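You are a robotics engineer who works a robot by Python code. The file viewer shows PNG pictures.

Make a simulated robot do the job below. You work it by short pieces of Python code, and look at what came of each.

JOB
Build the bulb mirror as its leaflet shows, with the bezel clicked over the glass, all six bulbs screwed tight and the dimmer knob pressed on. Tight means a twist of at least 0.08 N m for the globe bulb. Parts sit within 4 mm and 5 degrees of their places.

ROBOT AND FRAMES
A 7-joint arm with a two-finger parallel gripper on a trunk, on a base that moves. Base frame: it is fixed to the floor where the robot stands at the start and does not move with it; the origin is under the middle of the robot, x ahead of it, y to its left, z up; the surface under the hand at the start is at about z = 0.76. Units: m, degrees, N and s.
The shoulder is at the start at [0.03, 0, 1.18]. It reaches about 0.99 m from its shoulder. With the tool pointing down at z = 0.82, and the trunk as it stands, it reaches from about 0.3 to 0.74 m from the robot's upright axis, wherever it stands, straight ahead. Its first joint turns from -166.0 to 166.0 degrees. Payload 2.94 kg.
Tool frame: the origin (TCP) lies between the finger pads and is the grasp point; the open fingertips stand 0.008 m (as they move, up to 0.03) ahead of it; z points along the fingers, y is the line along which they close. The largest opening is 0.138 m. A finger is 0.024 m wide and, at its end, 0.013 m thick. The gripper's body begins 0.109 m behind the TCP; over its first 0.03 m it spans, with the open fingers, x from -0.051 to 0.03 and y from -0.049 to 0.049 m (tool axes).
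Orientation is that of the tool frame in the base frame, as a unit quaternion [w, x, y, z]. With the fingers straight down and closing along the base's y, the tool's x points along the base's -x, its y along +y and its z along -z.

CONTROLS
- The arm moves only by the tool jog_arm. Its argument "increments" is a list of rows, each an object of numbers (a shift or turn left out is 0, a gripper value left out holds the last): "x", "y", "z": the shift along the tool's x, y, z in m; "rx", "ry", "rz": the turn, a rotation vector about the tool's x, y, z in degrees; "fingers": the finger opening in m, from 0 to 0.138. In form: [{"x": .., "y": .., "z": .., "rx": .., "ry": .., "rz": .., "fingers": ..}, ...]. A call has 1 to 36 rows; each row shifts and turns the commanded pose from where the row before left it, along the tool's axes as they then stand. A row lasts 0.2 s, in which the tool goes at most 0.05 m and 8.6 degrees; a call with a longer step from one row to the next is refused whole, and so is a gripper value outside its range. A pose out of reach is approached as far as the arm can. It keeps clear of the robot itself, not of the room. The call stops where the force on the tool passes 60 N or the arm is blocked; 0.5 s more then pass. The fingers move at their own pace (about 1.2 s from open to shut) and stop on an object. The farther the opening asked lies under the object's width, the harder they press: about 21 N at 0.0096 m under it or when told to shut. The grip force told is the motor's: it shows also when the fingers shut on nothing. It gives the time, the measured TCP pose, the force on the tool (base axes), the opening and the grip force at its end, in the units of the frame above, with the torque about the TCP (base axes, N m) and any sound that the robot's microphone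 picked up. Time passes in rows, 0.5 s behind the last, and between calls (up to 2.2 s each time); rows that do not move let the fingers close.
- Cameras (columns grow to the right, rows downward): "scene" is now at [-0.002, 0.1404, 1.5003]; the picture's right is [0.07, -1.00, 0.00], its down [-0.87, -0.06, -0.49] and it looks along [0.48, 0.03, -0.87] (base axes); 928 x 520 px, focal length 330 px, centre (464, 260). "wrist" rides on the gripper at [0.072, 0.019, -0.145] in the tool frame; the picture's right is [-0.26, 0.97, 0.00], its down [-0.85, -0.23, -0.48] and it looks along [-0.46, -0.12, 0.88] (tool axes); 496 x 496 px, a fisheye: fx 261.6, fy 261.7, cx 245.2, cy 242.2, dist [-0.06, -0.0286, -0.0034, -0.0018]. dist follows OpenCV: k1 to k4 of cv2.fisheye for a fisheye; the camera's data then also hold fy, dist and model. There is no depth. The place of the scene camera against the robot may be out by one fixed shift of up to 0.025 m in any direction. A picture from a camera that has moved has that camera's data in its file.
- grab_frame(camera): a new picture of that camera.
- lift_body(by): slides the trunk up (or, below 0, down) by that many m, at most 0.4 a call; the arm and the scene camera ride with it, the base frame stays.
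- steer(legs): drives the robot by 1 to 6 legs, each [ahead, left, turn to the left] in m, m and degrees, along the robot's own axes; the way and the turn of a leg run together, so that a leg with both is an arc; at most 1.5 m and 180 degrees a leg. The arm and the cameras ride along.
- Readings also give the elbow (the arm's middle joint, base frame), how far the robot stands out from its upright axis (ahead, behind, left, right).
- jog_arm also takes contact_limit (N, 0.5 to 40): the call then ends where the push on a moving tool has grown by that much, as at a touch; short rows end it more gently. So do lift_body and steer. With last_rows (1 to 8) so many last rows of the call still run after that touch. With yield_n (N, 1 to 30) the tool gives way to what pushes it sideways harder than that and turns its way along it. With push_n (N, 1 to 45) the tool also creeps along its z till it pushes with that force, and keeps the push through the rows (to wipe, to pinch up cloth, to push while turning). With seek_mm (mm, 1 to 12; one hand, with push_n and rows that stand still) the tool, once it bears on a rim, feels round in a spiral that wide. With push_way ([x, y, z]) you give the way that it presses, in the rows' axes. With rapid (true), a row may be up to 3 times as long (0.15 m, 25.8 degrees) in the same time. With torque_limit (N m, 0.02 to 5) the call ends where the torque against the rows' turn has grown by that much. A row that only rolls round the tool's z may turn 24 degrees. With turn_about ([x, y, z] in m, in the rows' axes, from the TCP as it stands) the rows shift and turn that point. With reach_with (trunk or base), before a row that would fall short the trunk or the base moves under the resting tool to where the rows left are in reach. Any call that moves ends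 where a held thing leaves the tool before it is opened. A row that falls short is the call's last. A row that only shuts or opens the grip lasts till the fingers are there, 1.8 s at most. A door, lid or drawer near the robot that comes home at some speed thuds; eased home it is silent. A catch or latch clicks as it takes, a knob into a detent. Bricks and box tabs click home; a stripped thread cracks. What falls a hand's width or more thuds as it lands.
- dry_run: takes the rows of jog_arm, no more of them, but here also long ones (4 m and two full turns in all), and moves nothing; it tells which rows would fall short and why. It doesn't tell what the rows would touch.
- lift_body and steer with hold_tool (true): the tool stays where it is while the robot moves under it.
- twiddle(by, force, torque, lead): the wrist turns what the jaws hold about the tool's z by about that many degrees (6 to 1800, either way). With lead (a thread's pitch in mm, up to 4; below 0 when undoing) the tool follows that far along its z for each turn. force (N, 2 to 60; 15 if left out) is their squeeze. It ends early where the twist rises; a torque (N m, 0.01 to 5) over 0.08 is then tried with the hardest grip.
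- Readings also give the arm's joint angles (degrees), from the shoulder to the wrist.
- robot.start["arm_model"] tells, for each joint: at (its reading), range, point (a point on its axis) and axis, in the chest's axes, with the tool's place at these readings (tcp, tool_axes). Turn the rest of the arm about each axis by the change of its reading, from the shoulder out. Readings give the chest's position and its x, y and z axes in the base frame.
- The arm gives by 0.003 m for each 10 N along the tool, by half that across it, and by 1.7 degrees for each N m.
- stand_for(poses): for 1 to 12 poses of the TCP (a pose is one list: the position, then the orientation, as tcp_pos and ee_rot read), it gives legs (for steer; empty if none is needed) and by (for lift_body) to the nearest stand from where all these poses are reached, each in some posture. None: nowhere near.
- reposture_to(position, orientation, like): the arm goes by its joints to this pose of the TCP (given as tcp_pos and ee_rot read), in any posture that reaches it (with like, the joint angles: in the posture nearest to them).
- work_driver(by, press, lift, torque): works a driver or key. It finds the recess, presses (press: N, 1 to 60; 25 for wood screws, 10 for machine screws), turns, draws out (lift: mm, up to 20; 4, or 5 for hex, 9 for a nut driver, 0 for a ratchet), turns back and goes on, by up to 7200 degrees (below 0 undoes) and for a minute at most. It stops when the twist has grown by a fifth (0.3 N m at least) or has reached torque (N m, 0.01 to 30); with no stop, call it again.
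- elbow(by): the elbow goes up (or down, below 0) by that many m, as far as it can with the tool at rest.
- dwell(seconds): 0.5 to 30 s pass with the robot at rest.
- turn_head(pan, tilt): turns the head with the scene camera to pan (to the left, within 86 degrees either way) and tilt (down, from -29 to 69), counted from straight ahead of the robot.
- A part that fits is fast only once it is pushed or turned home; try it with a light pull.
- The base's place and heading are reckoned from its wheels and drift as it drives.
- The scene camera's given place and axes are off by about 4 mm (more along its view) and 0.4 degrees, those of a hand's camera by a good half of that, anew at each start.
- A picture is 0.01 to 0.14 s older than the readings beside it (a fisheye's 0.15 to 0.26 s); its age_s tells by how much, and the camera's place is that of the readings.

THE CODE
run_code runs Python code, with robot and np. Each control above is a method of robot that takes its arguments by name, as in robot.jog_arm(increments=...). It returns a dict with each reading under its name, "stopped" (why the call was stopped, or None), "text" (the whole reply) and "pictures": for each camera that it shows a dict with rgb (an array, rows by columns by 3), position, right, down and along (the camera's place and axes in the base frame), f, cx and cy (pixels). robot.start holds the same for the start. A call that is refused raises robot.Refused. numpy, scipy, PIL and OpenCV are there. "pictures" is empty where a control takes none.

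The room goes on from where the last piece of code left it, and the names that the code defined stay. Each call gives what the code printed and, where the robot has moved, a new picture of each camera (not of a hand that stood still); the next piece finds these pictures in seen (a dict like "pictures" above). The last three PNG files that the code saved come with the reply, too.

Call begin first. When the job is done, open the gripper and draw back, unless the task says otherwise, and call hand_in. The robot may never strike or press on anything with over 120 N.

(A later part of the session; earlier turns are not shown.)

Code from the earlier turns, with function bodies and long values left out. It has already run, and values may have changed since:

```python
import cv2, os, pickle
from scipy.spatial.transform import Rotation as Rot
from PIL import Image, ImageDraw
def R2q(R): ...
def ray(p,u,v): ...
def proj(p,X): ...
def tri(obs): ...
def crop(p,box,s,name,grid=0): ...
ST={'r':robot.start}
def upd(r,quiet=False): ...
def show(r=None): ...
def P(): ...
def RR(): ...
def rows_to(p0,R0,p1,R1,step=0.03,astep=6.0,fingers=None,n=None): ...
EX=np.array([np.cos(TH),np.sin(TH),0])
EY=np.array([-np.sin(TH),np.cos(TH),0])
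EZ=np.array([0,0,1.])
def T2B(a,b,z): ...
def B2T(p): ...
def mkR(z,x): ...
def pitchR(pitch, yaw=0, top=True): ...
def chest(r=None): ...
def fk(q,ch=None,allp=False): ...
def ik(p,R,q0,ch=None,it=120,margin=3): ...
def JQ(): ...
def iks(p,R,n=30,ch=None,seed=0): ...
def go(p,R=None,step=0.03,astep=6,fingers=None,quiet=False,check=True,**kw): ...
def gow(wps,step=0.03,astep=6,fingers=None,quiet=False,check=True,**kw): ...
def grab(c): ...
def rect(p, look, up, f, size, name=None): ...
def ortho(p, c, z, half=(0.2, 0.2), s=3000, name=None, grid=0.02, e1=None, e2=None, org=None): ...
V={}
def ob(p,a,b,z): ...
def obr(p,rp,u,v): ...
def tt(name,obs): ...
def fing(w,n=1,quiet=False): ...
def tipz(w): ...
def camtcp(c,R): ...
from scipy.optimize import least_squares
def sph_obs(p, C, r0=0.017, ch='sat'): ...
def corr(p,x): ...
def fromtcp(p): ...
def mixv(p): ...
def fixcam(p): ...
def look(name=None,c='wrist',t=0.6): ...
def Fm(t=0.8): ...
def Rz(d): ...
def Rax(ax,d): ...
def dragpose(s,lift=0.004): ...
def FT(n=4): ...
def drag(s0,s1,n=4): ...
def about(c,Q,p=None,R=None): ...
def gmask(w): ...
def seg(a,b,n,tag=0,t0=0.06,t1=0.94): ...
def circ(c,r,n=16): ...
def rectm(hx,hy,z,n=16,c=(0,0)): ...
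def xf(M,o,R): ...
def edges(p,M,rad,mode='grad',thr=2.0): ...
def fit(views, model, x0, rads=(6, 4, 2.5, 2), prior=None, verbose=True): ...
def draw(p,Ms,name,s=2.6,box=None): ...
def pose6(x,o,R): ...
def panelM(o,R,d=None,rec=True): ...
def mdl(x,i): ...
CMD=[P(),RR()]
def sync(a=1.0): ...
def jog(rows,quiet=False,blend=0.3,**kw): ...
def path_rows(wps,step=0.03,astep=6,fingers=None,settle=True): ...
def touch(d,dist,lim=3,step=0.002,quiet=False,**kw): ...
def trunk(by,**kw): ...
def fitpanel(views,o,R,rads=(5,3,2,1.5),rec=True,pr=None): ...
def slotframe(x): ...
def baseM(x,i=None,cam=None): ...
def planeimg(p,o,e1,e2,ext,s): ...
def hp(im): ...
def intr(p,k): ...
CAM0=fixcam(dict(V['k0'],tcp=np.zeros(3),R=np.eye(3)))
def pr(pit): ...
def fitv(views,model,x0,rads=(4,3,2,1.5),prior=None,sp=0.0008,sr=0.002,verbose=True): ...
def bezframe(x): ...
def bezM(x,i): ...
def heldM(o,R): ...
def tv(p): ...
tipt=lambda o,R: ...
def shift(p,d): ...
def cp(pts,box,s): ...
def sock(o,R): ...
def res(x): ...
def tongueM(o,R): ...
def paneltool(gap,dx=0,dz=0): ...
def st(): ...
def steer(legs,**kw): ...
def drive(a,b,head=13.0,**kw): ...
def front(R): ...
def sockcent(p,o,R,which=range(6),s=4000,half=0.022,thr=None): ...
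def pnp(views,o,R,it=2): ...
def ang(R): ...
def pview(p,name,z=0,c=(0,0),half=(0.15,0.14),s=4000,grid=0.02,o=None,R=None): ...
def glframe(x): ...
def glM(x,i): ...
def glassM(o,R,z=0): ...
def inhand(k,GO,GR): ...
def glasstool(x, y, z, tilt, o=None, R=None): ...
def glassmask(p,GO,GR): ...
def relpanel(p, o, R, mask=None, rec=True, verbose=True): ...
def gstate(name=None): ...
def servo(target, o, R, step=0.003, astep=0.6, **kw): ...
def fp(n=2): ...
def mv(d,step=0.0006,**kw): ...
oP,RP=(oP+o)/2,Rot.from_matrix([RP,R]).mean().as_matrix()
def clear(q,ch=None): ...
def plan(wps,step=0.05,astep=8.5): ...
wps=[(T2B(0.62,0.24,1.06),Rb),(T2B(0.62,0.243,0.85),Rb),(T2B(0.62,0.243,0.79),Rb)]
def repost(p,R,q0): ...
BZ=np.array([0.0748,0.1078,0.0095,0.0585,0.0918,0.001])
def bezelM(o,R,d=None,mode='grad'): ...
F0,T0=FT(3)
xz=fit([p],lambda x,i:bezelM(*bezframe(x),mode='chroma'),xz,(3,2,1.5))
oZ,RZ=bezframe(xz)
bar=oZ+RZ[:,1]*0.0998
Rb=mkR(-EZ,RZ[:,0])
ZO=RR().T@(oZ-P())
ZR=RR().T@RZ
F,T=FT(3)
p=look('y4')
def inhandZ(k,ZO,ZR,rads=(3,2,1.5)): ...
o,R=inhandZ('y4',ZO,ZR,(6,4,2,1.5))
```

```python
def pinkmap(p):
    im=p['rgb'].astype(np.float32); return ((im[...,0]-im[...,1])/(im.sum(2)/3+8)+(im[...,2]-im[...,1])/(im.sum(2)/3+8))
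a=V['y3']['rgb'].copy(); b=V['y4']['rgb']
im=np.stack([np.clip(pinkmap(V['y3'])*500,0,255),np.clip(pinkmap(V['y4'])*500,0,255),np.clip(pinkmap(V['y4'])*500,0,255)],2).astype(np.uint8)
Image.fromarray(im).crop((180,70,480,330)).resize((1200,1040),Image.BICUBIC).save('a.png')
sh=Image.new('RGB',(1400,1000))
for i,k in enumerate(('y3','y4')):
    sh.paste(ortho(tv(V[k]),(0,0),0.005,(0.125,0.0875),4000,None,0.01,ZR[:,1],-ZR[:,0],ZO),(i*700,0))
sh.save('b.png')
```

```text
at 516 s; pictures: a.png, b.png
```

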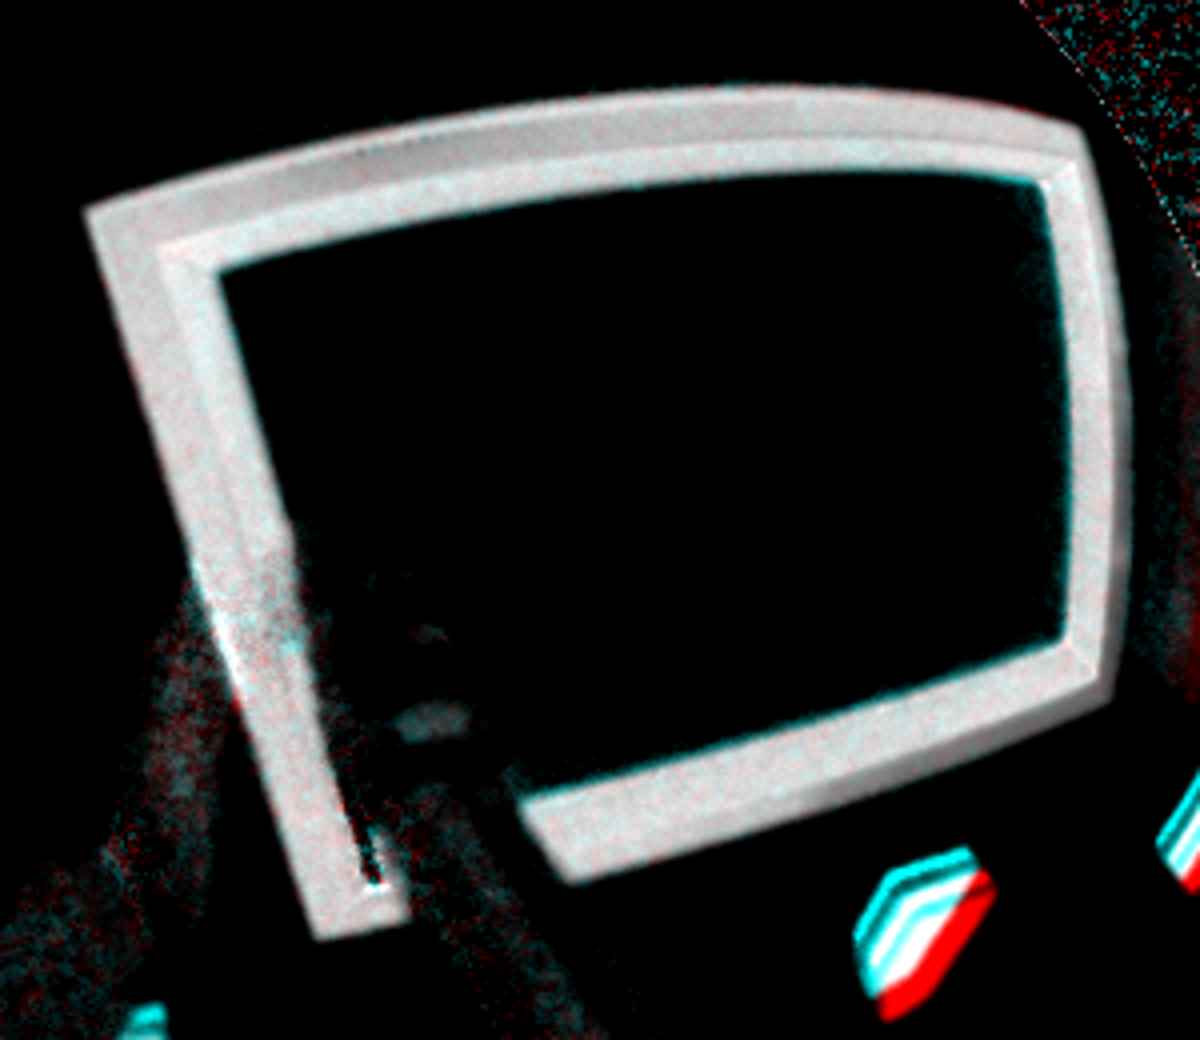

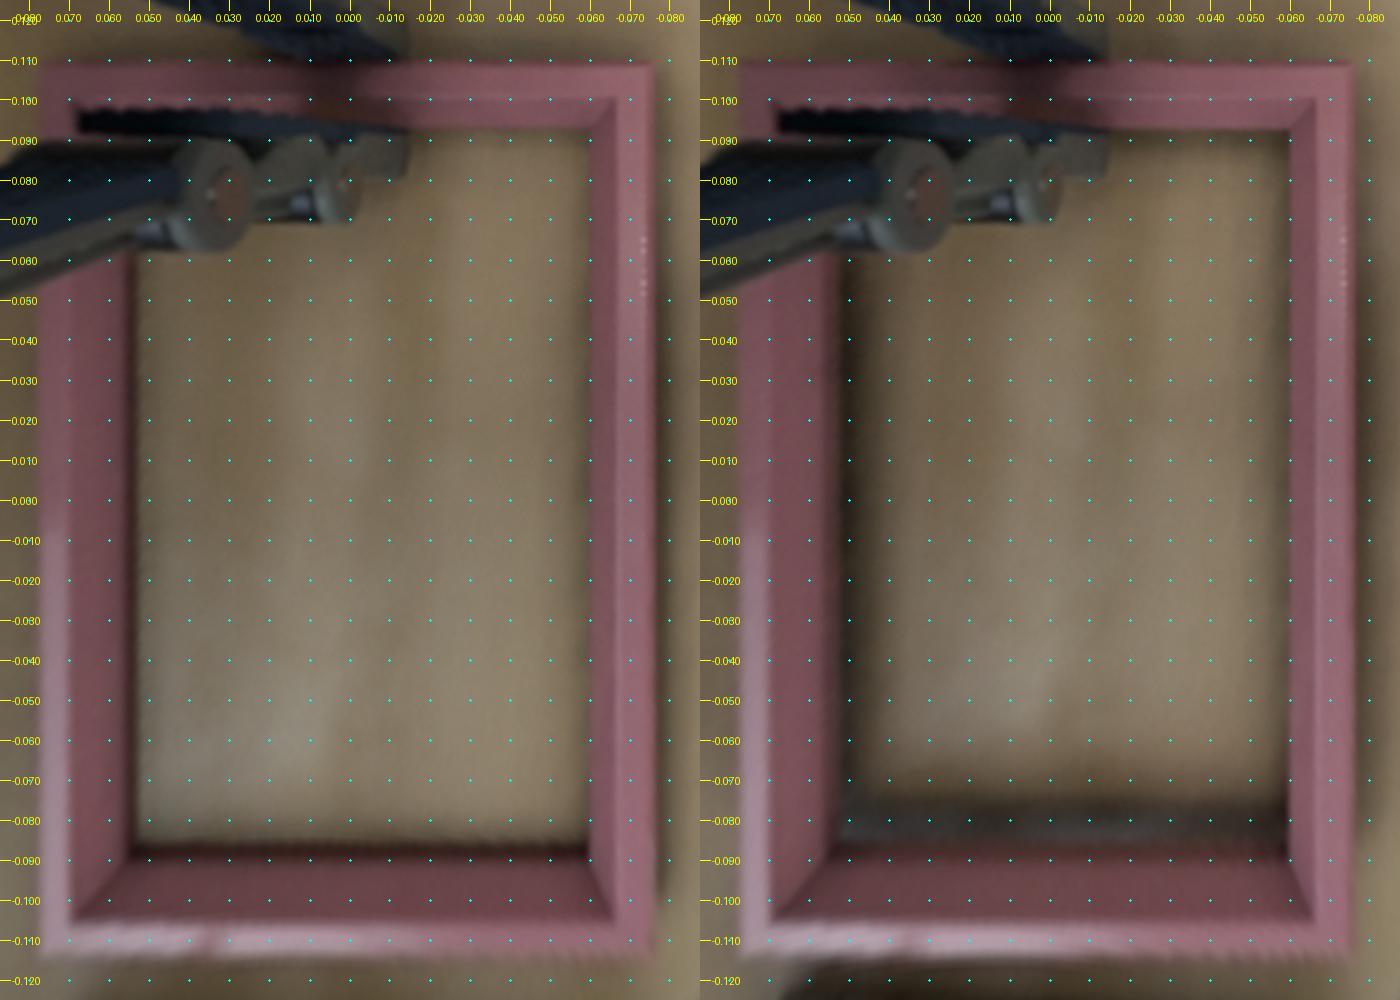

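```python
ZO=ZO+ZR@[0.001,0.0008,0]
wps=[(T2B(0.62,0.236,0.95),Rb),(T2B(0.61,0.225,1.10),Rb),(T2B(0.54,0.18,1.17),Rb),(T2B(0.38,0.08,1.17),Rz(30)@Rb)]
plan(wps); gow(wps,step=0.012,astep=3); print(clear(JQ()))
def beztool(x,y,z,tilt,o=None,R=None):
    o=oP if o is None else o; R=RP if R is None else R
    Rg=R@Rax([1,0,0],tilt); c=o+R@[x,y,z]+Rg@[0,0.108,0]; Rt=Rg@ZR.T
    return c-Rt@ZO,Rt
for zz in (0.05,-0.004):
    for o_ in iks(*beztool(0,-0.105,zz,2),14)[:4]: print(zz,o_)
```

```text
[ -4.  60.  27.  59. -26.  67.  24.] 0.0002 elb [0.32 0.09 1.33] wr [0.62 0.24 1.22] {'upper': 0.199, 'fore': 0.093, 'wrist': 0.118, 'cam': 0.076}
[ -3.  50.  30.  52. -23.  83.  21.] 0.0002 elb [0.29 0.09 1.39] wr [0.61 0.23 1.37] {'upper': 0.267, 'fore': 0.186, 'wrist': 0.117, 'cam': 0.094}
[  7.  33.  33.  70. -18.  81.  19.] 0.0001 elb [0.22 0.05 1.46] wr [0.54 0.18 1.44] {'upper': 0.334, 'fore': 0.291, 'wrist': 0.159, 'cam': 0.19}
[ 34.   3.  40. 109.  -2.  69. -29.] 0.0001 elb [0.04 0.05 1.53] wr [0.38 0.08 1.44] {'upper': 0.398, 'fore': 0.335, 'wrist': 0.172, 'cam': 0.233}
every row is in reach
t 527.7 pos [0.3527, 0.1633, 1.1673] q [0.002, -0.4, 0.916, -0.001] F [0.4, -0.4, -0.1] T [-0.07, -0.01, 0.03] w 0.016 gf 21.5 J [30.1, 2.7, 35.7, 109.2, -1.8, 68.3, -28.8]  
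    joints allow a turn about the tool's z of: [200.0, -140.0]
   T [0.3804 0.0798 1.1673] err mm [ 0.4 -0.1 -2.7] [-0.01 -0.26 -0.27]
{'upper': 0.412, 'fore': 0.349, 'wrist': 0.2, 'cam': 0.297}
0.05 (np.float64(11.144848036405676), array([ -50.,   42.,   30.,  136., -108.,   98.,   78.]), array([0.09, 0.29, 1.43]))
0.05 (np.float64(11.14464699715893), array([ -65.,   38.,   13.,  136., -103.,   88.,   81.]), array([0.03, 0.3 , 1.44]))
0.05 (np.float64(11.142785497009356), array([-85.,  37.,  -8., 136.,  81., -76., -96.]), array([-0.05,  0.3 ,  1.44]))
0.05 (np.float64(11.128483188554867), array([ 54., -55., 127., 136., -87.,  41.,  86.]), array([-0.23,  0.28,  1.36]))
-0.004 (np.float64(14.2314010832404), array([-89.,  42., -21., 133.,  75., -66., -93.]), array([-0.06,  0.32,  1.42]))
-0.004 (np.float64(14.230464397931485), array([ -46.,   43.,   25.,  133., -116.,   94.,   76.]), array([0.11, 0.29, 1.42]))
-0.004 (np.float64(14.212960653554688), array([ -61.,   40.,    9.,  133., -111.,   84.,   81.]), array([0.05, 0.3 , 1.43]))
-0.004 (np.float64(14.205287438775287), array([ 64., -58., 128., 133., -98.,  40.,  94.]), array([-0.19,  0.32,  1.35]))
at 528 s; pictures: scene, wrist
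```

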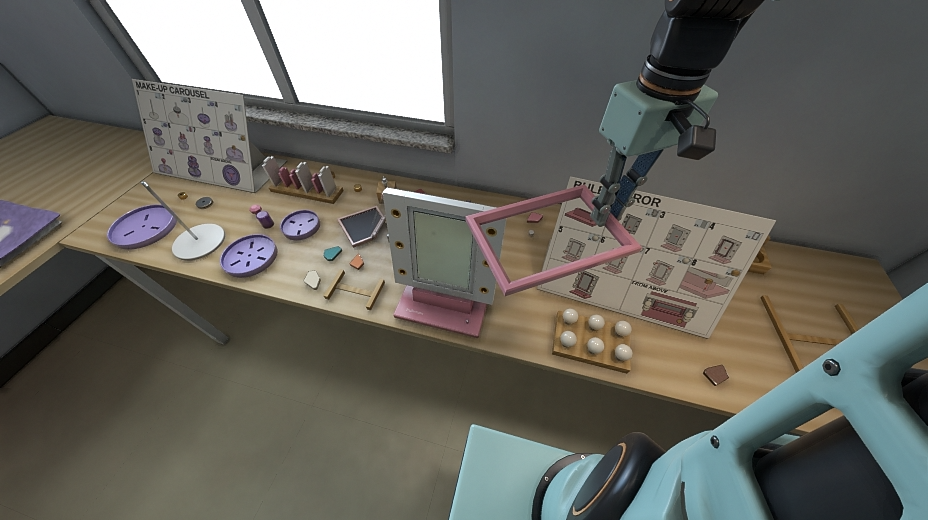

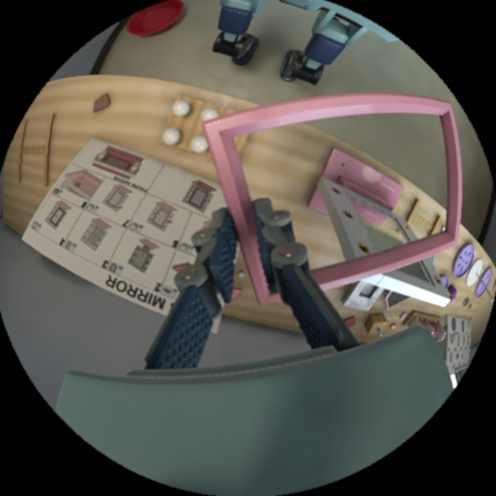

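```python
drive(-0.245,0.16,12.1); upd(robot.turn_head(pan=5,tilt=45),True); print(B2T(P()))
Rq=lambda pit: mkR(EX*np.cos(np.radians(pit))-EZ*np.sin(np.radians(pit)),-EY)
wps=[(T2B(0.27,0.19,1.12),Rq(85)),(T2B(0.29,0.20,1.09),Rq(55)),(T2B(0.31,0.28,1.07),Rq(28)),beztool(0,-0.104,0.05,2.0)]
print(B2T(wps[-1][0]),B2T(wps[-1][1][:,2])); plan(wps)
```

```text
t 529.7 pos [0.1244, 0.2158, 1.1674] q [0.001, -0.398, 0.917, 0.0] F [0.4, 0.0, -1.5] T [-0.08, -0.02, -0.04] w 0.016 gf 20.6 J [30.1, 2.8, 35.7, 109.1, -1.8, 68.4, -28.7]  
[-0.274, 0.1002, 12.3] [-0.2444  0.1593  0.    ]
[0.1693 0.1825 1.1673]
[0.3346 0.3664 1.0625] [ 0.9892 -0.0163 -0.1459]
[ 28.  21.  41.  99. -16.  61. -73.] 0.0 elb [-0.08  0.1   1.5 ] wr [0.25 0.19 1.39] {'upper': 0.572, 'fore': 0.315, 'wrist': 0.169, 'cam': 0.267}
[ 23.   8.  32. 127. -37.  14. -50.] 0.0002 elb [-0.14  0.14  1.53] wr [0.13 0.2  1.31] {'upper': 0.58, 'fore': 0.32, 'wrist': 0.166, 'cam': 0.263}
[  -3.   20.   23.  139. -145.   46.   68.] 0.0002 elb [-0.07  0.18  1.5 ] wr [0.07 0.28 1.2 ] {'upper': 0.563, 'fore': 0.324, 'wrist': 0.155, 'cam': 0.235}
[ -16.   41.   23.  130. -144.   81.   71.] 0.0001 elb [0.03 0.24 1.43] wr [0.07 0.37 1.1 ] {'upper': 0.463, 'fore': 0.308, 'wrist': 0.136, 'cam': 0.211}
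every row is in reach
at 532 s; pictures: scene, wrist
```

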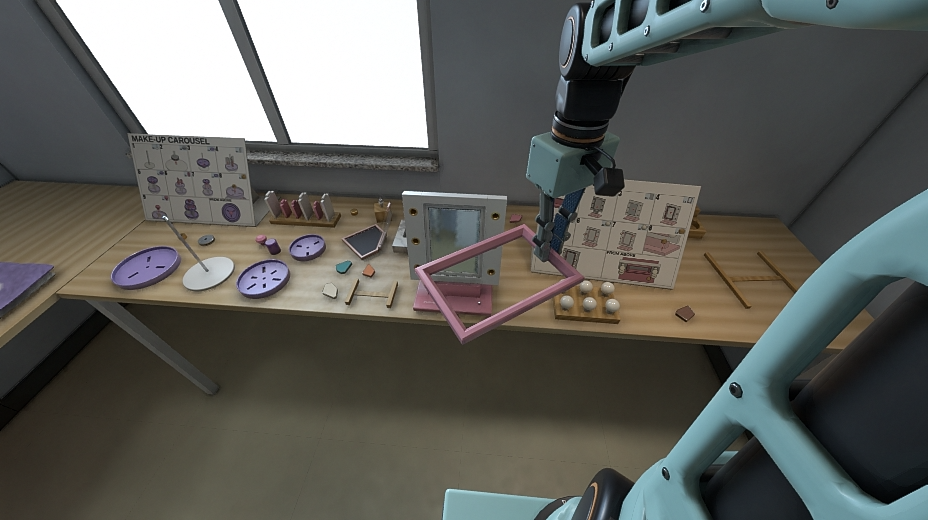

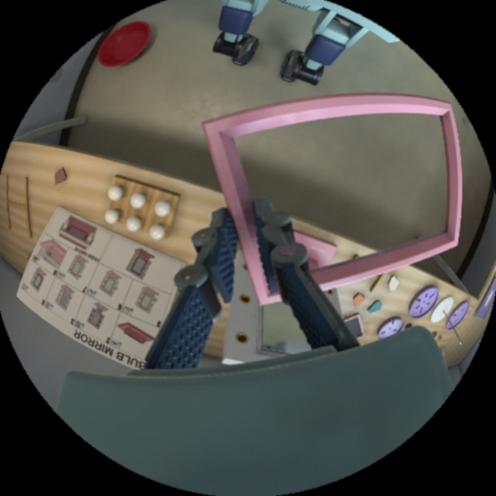

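```python
def jpath(targets,n=8):
    # waypoints along straight joint lines; ends exactly on the targets
    q=JQ(); W=[]; p0,R0=fk(q); dp0=CMD[0]-p0
    for k,(p,R,q0) in enumerate(targets):
        q1,e=ik(p,R,q0); assert e<1e-3,(q1,e); print('q',q1.round(0))
        for t in np.linspace(0,1,n+1)[1:]:
            pp,Rp_=fk(q+(q1-q)*t); W.append((pp+(dp0*(1-t) if k==0 else 0),Rp_))
        W[-1]=(p,R); q=q1
    return W
def held(W,pts):
    X=np.array([p+pts@R.T for p,R in W]); L=(X-oP)@RP-[0,0,-0.01]
    print('min dist to panel',np.linalg.norm(np.maximum(np.abs(L)-[0.126,0.131,0.01],0),axis=-1).min().round(3),'min z',X[...,2].min().round(3),'a range',(X@EX).min().round(2),(X@EX).max().round(2))
bz_pts=xf(rectm(0.075,0.108,0,6),ZO,ZR)[:,:3]
W=jpath([(T2B(0.27,0.24,1.10),Rq(52),[0,10,10,128,0,5,-85]),(*beztool(0,-0.104,0.05,2.0),[-16,41,23,130,36,-81,-109])],6)
held(W,bz_pts); plan(W[5::6]); print(robot.dry_run(increments=path_rows(W,0.1,20))['text'])
gow(W,step=0.012,astep=3); print(JQ())
p=look('y5'); draw(p,panelM(oP,RP),'a.png')
```

```text
q [-31.   4. -16. 131. -42.  12. -37.]
q [ -16.   41.   23.  130.   36.  -81. -109.]
min dist to panel 0.037 min z 0.852 a range 0.01 0.38
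[ 21.   4.  37. 131. -54.  14. -26.] 0.0002 elb [-0.16  0.16  1.53] wr [0.1  0.24 1.31] {'upper': 0.588, 'fore': 0.35, 'wrist': 0.187, 'cam': 0.274}
[  -8.   44.   33.  130. -147.   85.   66.] 0.0001 elb [0.05 0.21 1.41] wr [0.07 0.37 1.1 ] {'upper': 0.44, 'fore': 0.308, 'wrist': 0.136, 'cam': 0.211}
every row is in reach
every row is in reach
t 544.9 pos [0.2448, 0.4309, 1.0625] q [-0.509, 0.589, -0.477, 0.408] F [0.1, 0.0, -0.6] T [-0.01, -0.03, 0.0] w 0.016 gf 21.3 J [5.5, 52.6, 48.0, 130.1, -152.1, 91.4, 54.4]  
    joints allow a turn about the tool's z of: [140.0, -330.0]
   T [0.3355 0.3648 1.0625] err mm [ 1.2 -1.4 -0. ] [0.12 0.21 0.2 ]
[   5.5   52.6   48.   130.1 -152.1   91.4   54.4]
at 546 s; pictures: scene, wrist, a.png
```

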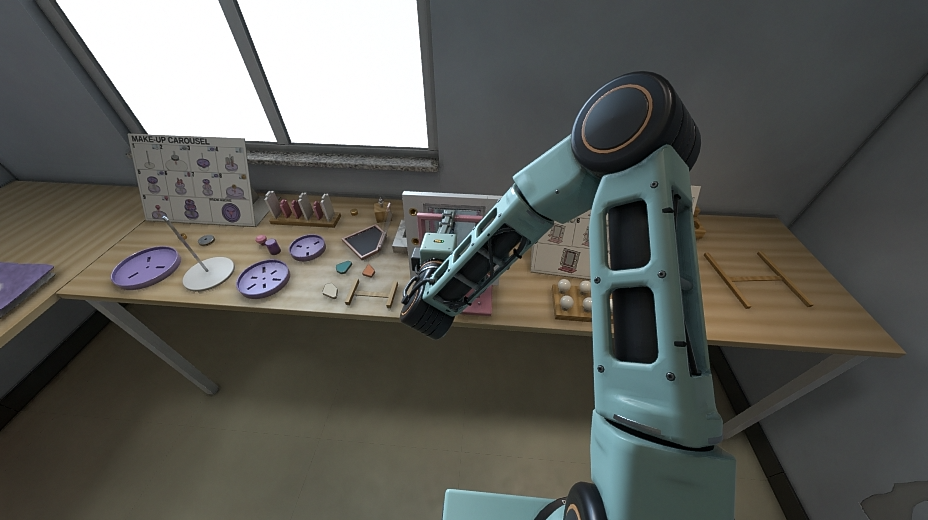

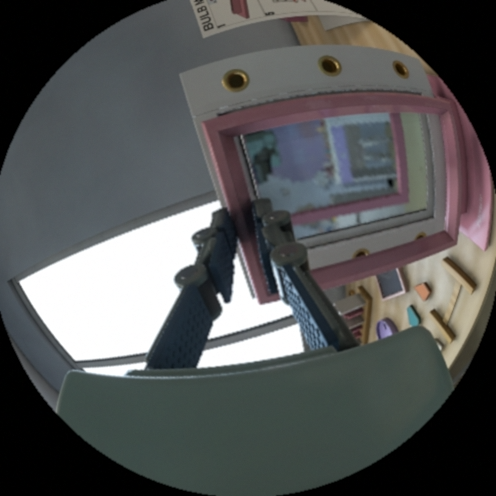

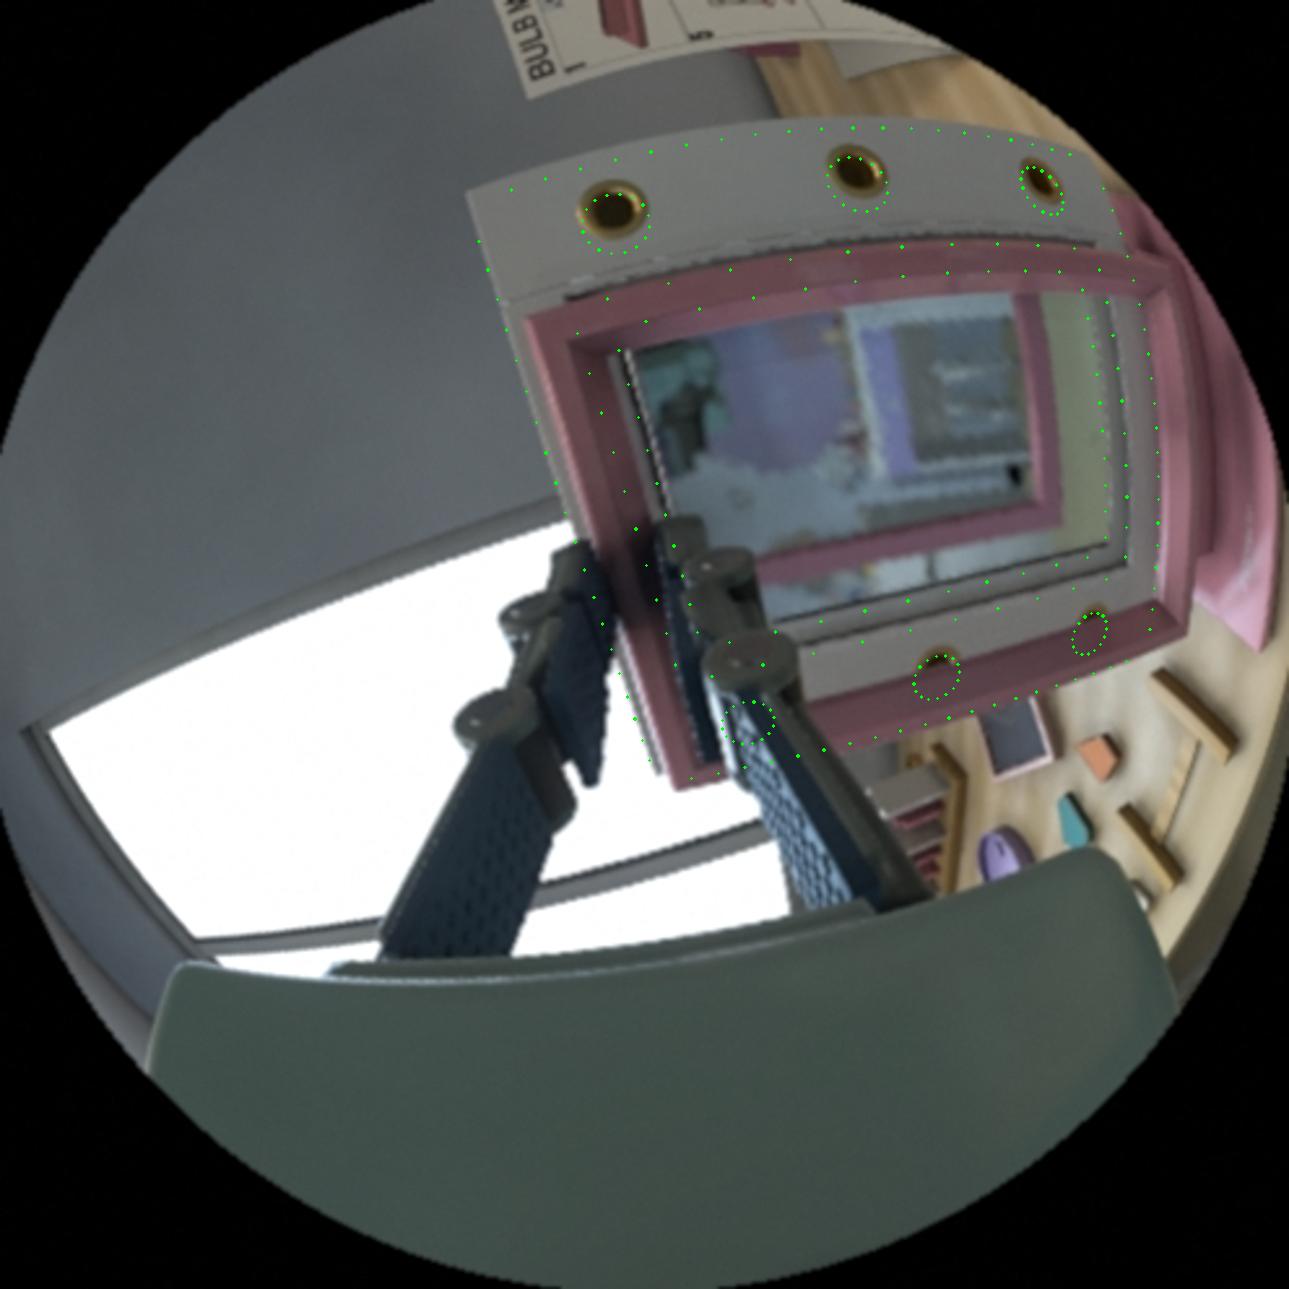

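```python
def bezmask(p):
    m=gmask(p['w']); a=np.zeros_like(m)
    uv=proj(CAM0,xf(np.vstack([rectm(0.0765,0.1095,z,40) for z in (0,0.011)]),ZO,ZR)[:,:3]); cv2.fillConvexPoly(a,cv2.convexHull(uv.astype(np.int32)),1)
    uv=proj(CAM0,xf(rectm(0.056,0.088,0.0,40),ZO,ZR)[:,:3]); cv2.fillPoly(a,[uv.astype(np.int32)],0)
    return m|cv2.dilate(a,np.ones((3,3),np.uint8))
p['mask']=bezmask(p)
s=least_squares(lambda x:(proj(p,sock(oP+x,RP)[3:])-cp([(613,208),(857,171),(1041,180)],(0,0),2.6)).ravel(),np.zeros(3)); print(s.x,s.fun.round(1))
def relpanel(p,o,R,mask=None,rec=True,verbose=True,sig=0.2):
    if mask is not None: p['mask']=mask
    x=fit([p],lambda x,i:panelM(*pose6(x,o,R),rec=rec),np.zeros(6),(3,2,1.5,1.2),prior=lambda x:x[3:]*5/np.radians(sig)*0.5,verbose=verbose)
    return pose6(x,o,R)
oP,RP=relpanel(p,oP+s.x,RP,sig=0.6); print(B2T(oP),ang(RP))
def zstate(name=None):
    p=look(name); o,R=relpanel(p,oP,RP,bezmask(p),sig=0.15)
    c=P()+RR()@ZO; Rg=RR()@ZR; e=np.degrees(Rot.from_matrix(R.T@Rg).as_rotvec())
    print('bottom',((c-Rg[:,1]*0.108-o)@R*1000).round(1),'top',((c+Rg[:,1]*0.108-o)@R*1000).round(1),'rot',e.round(2),'panel',B2T(o),ang(R),'J5',JQ()[4]); return p,o,R
servo(beztool(0,-0.104,0.02,2.0),None,None); p,o,R=zstate()
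servo(beztool(0,-0.104,0.010,2.0,o,R),None,None); p,o,R=zstate()
servo(beztool(0,-0.104,0.005,2.0,o,R),None,None); p,o,R=zstate('y6')
draw(p,panelM(o,R),'a.png'); pview(p,'b.png',z=0.0,o=o,R=R,half=(0.14,0.135),s=4500,grid=0.01)
```

```text
[-0.0003 -0.0056 -0.0006] [ 0.1  0.3 -0.2 -0.2  0.1 -0.1]
fit n 113 med res 0.25
[0.3999 0.3606 0.9459] tilt 9.91 yaw -1.06 roll -0.20
fit n 107 med res 0.31
bottom [   0.1 -103.1   19. ] top [  0.4 112.8  26.8] rot [ 2.07  0.   -0.08] panel [0.4001 0.3609 0.9455] tilt 9.87 yaw -1.07 roll -0.10 J5 -154.1
fit n 120 med res 0.32
bottom [  -0.2 -103.9    9.1] top [  0.6 112.   17.2] rot [ 2.15  0.01 -0.21] panel [0.3998 0.3614 0.9452] tilt 9.95 yaw -1.05 roll 0.03 J5 -154.7
fit n 127 med res 0.26
bottom [   1.2 -104.6    4.9] top [ -0.2 111.3  13.1] rot [ 2.18 -0.14  0.37] panel [0.4007 0.3617 0.9457] tilt 9.86 yaw -1.13 roll -0.03 J5 -154.9
at 552 s; pictures: scene, wrist, a.png, b.png
```

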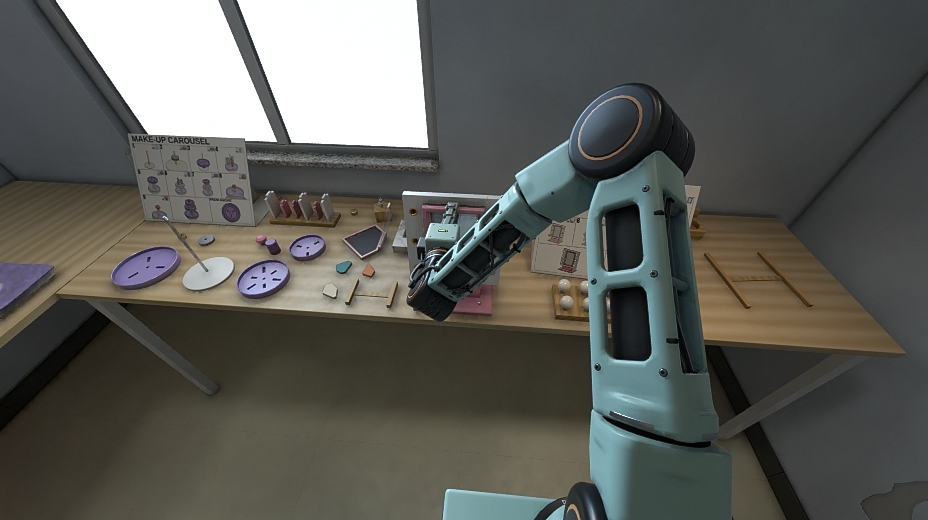

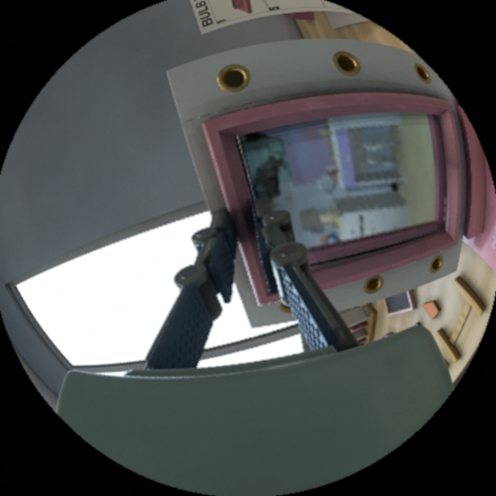

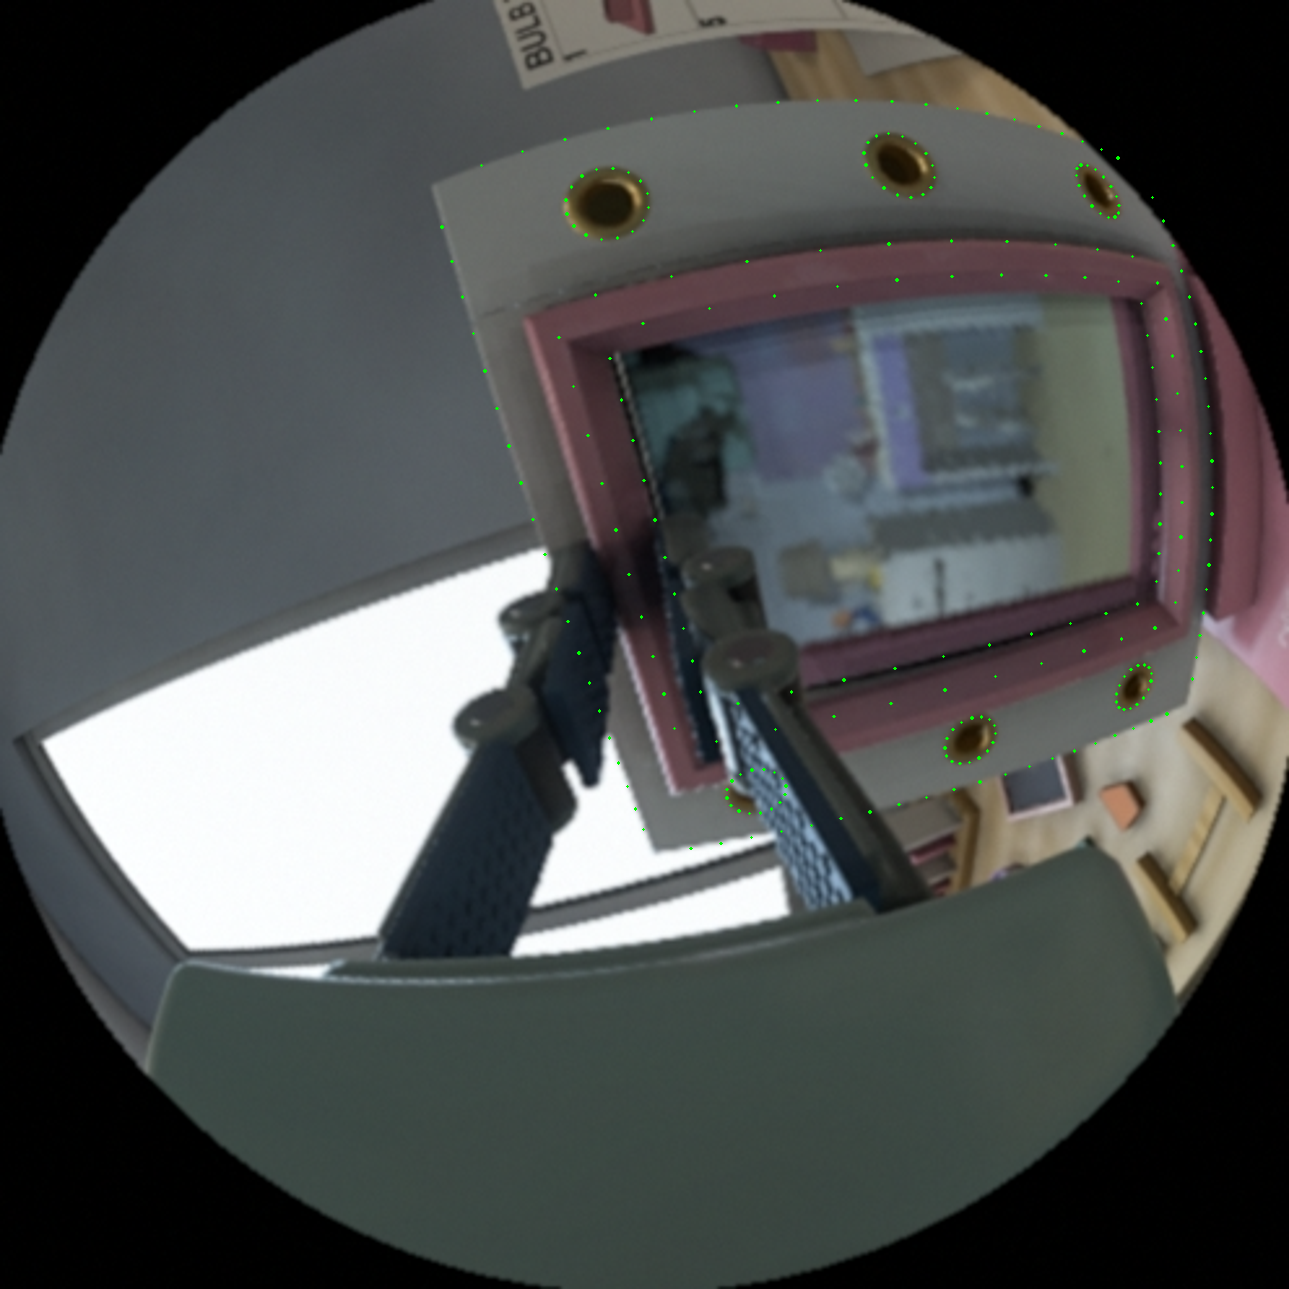

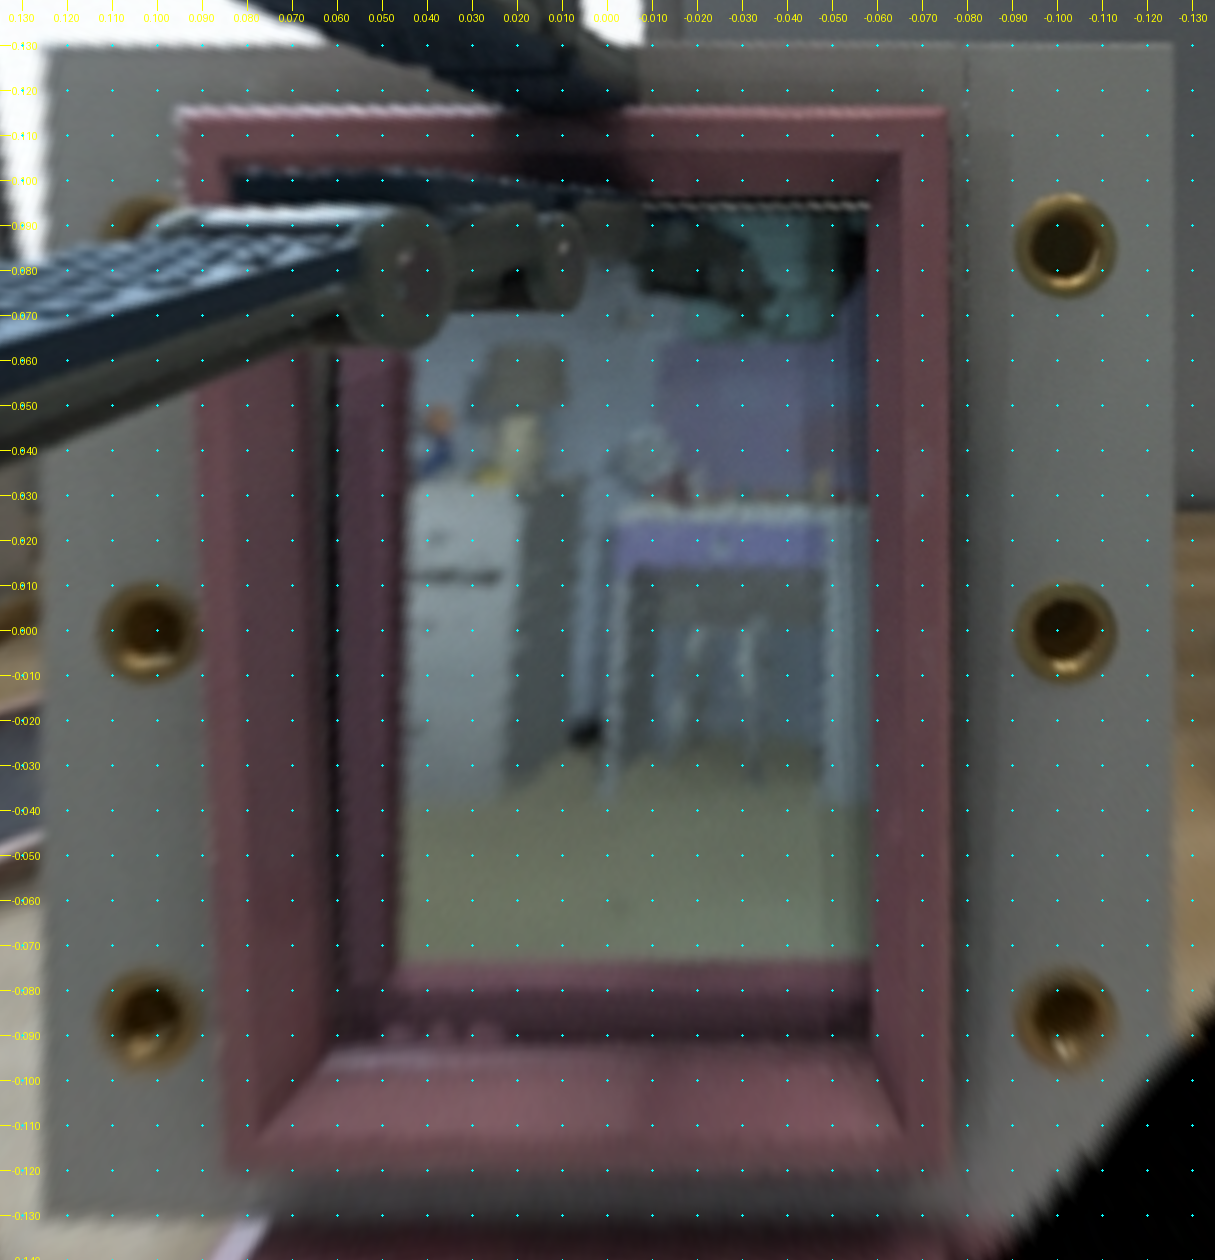

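```python
FG,TG=FT(4)
def bot(o,R):
    c=P()+RR()@ZO; Rg=RR()@ZR; return (c-Rg[:,1]*0.108-o)@R
servo(beztool(0,-0.104,0.003,2.0,o,R),None,None,step=0.001,astep=0.2); p,o,R=zstate()
for k in range(2):
    b=bot(o,R)
    if abs(b[0])<0.0004: break
    mv([-b[0],0,0]); p,o,R=zstate()
r=mv([0,0,-0.0095],0.0006,contact_limit=1.0); print(r['stopped']); p,o,R=zstate('y7'); fp(3)
pview(p,'b.png',z=0.0,o=o,R=R,half=(0.14,0.135),s=4500,grid=0.01)
```

```text
fit n 124 med res 0.27
bottom [  -0.  -103.8    3.8] top [  0.5 112.1   9.8] rot [ 1.58 -0.03 -0.14] panel [0.3999 0.3621 0.9461] tilt 9.96 yaw -1.02 roll 0.01 J5 -154.6
stopped in row 15: the force on the tool changed by as much as was asked; the commanded pose now lies on the row's line, as far along as the tool got
fit n 119 med res 0.27
bottom [  -0.8 -104.2   -3.5] top [ -0.5 111.7   2.5] rot [ 1.59 -0.02 -0.09] panel [0.3989 0.3615 0.945 ] tilt 9.78 yaw -0.87 roll -0.21 J5 -155.2
F [0.09 0.33 0.59] T [-0.123  0.033  0.07 ]
at 561 s; pictures: scene, wrist, b.png
```

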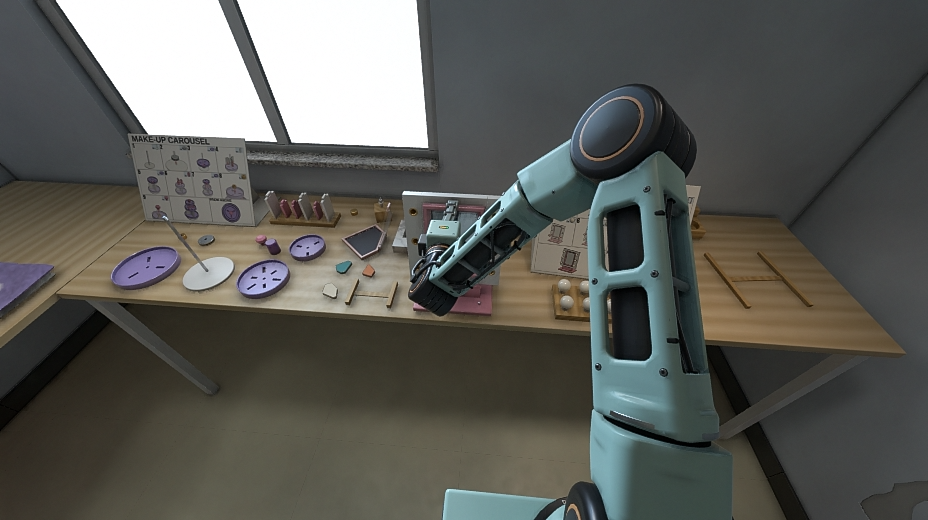

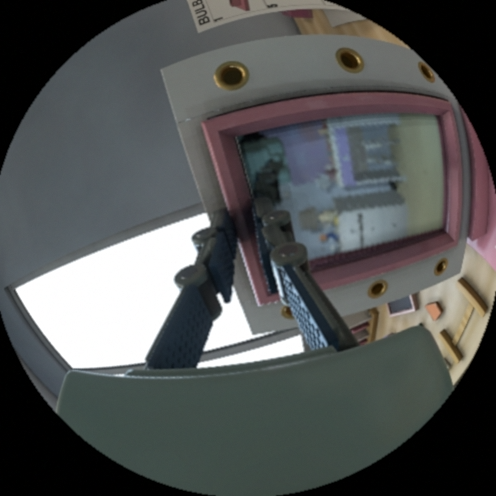

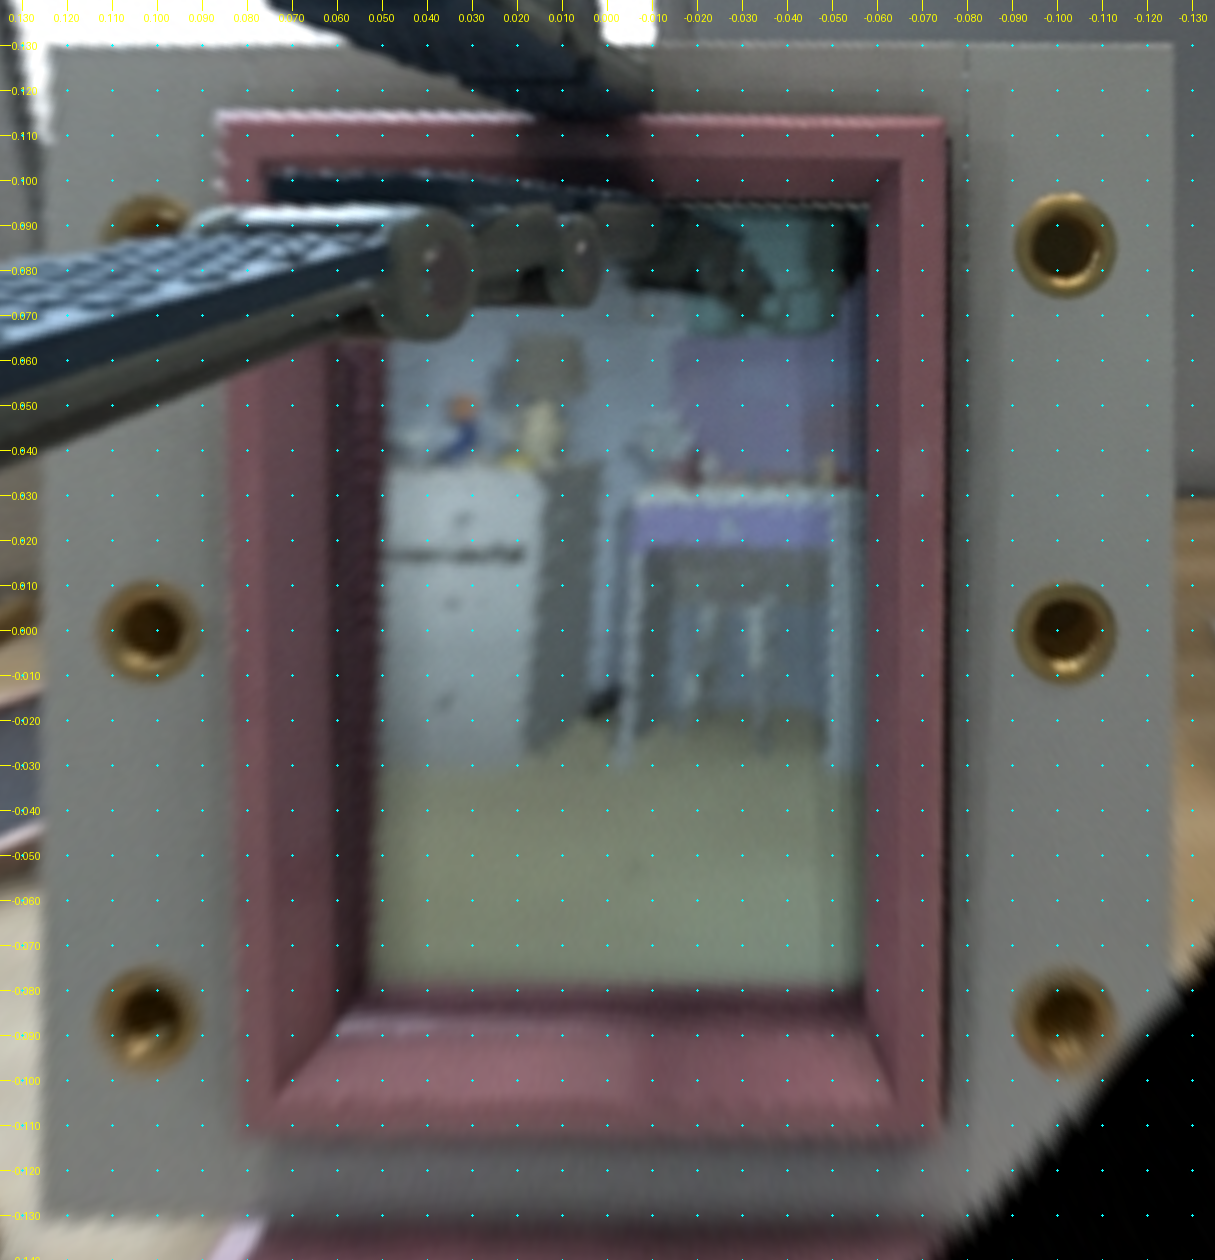

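```python
mv([0.0005,0,0.0001]); 
r=mv([0,-0.0075,0],0.0005,contact_limit=1.6); print(r['stopped']); p,o,R=zstate('y8'); fp(3)
pview(p,'b.png',z=0.0,o=o,R=R,half=(0.14,0.135),s=4500,grid=0.01)
```

```text
stopped in row 13: the force on the tool changed by as much as was asked; the commanded pose now lies on the row's line, as far along as the tool got
fit n 122 med res 0.24
bottom [   0.4 -109.3   -3.7] top [  0.7 106.6   3.1] rot [ 1.81 -0.06 -0.08] panel [0.399  0.3616 0.9449] tilt 9.90 yaw -0.95 roll -0.09 J5 -155.8
F [-0.17  1.19  0.25] T [-0.004 -0.007  0.051]
at 567 s; pictures: scene, wrist, b.png
```

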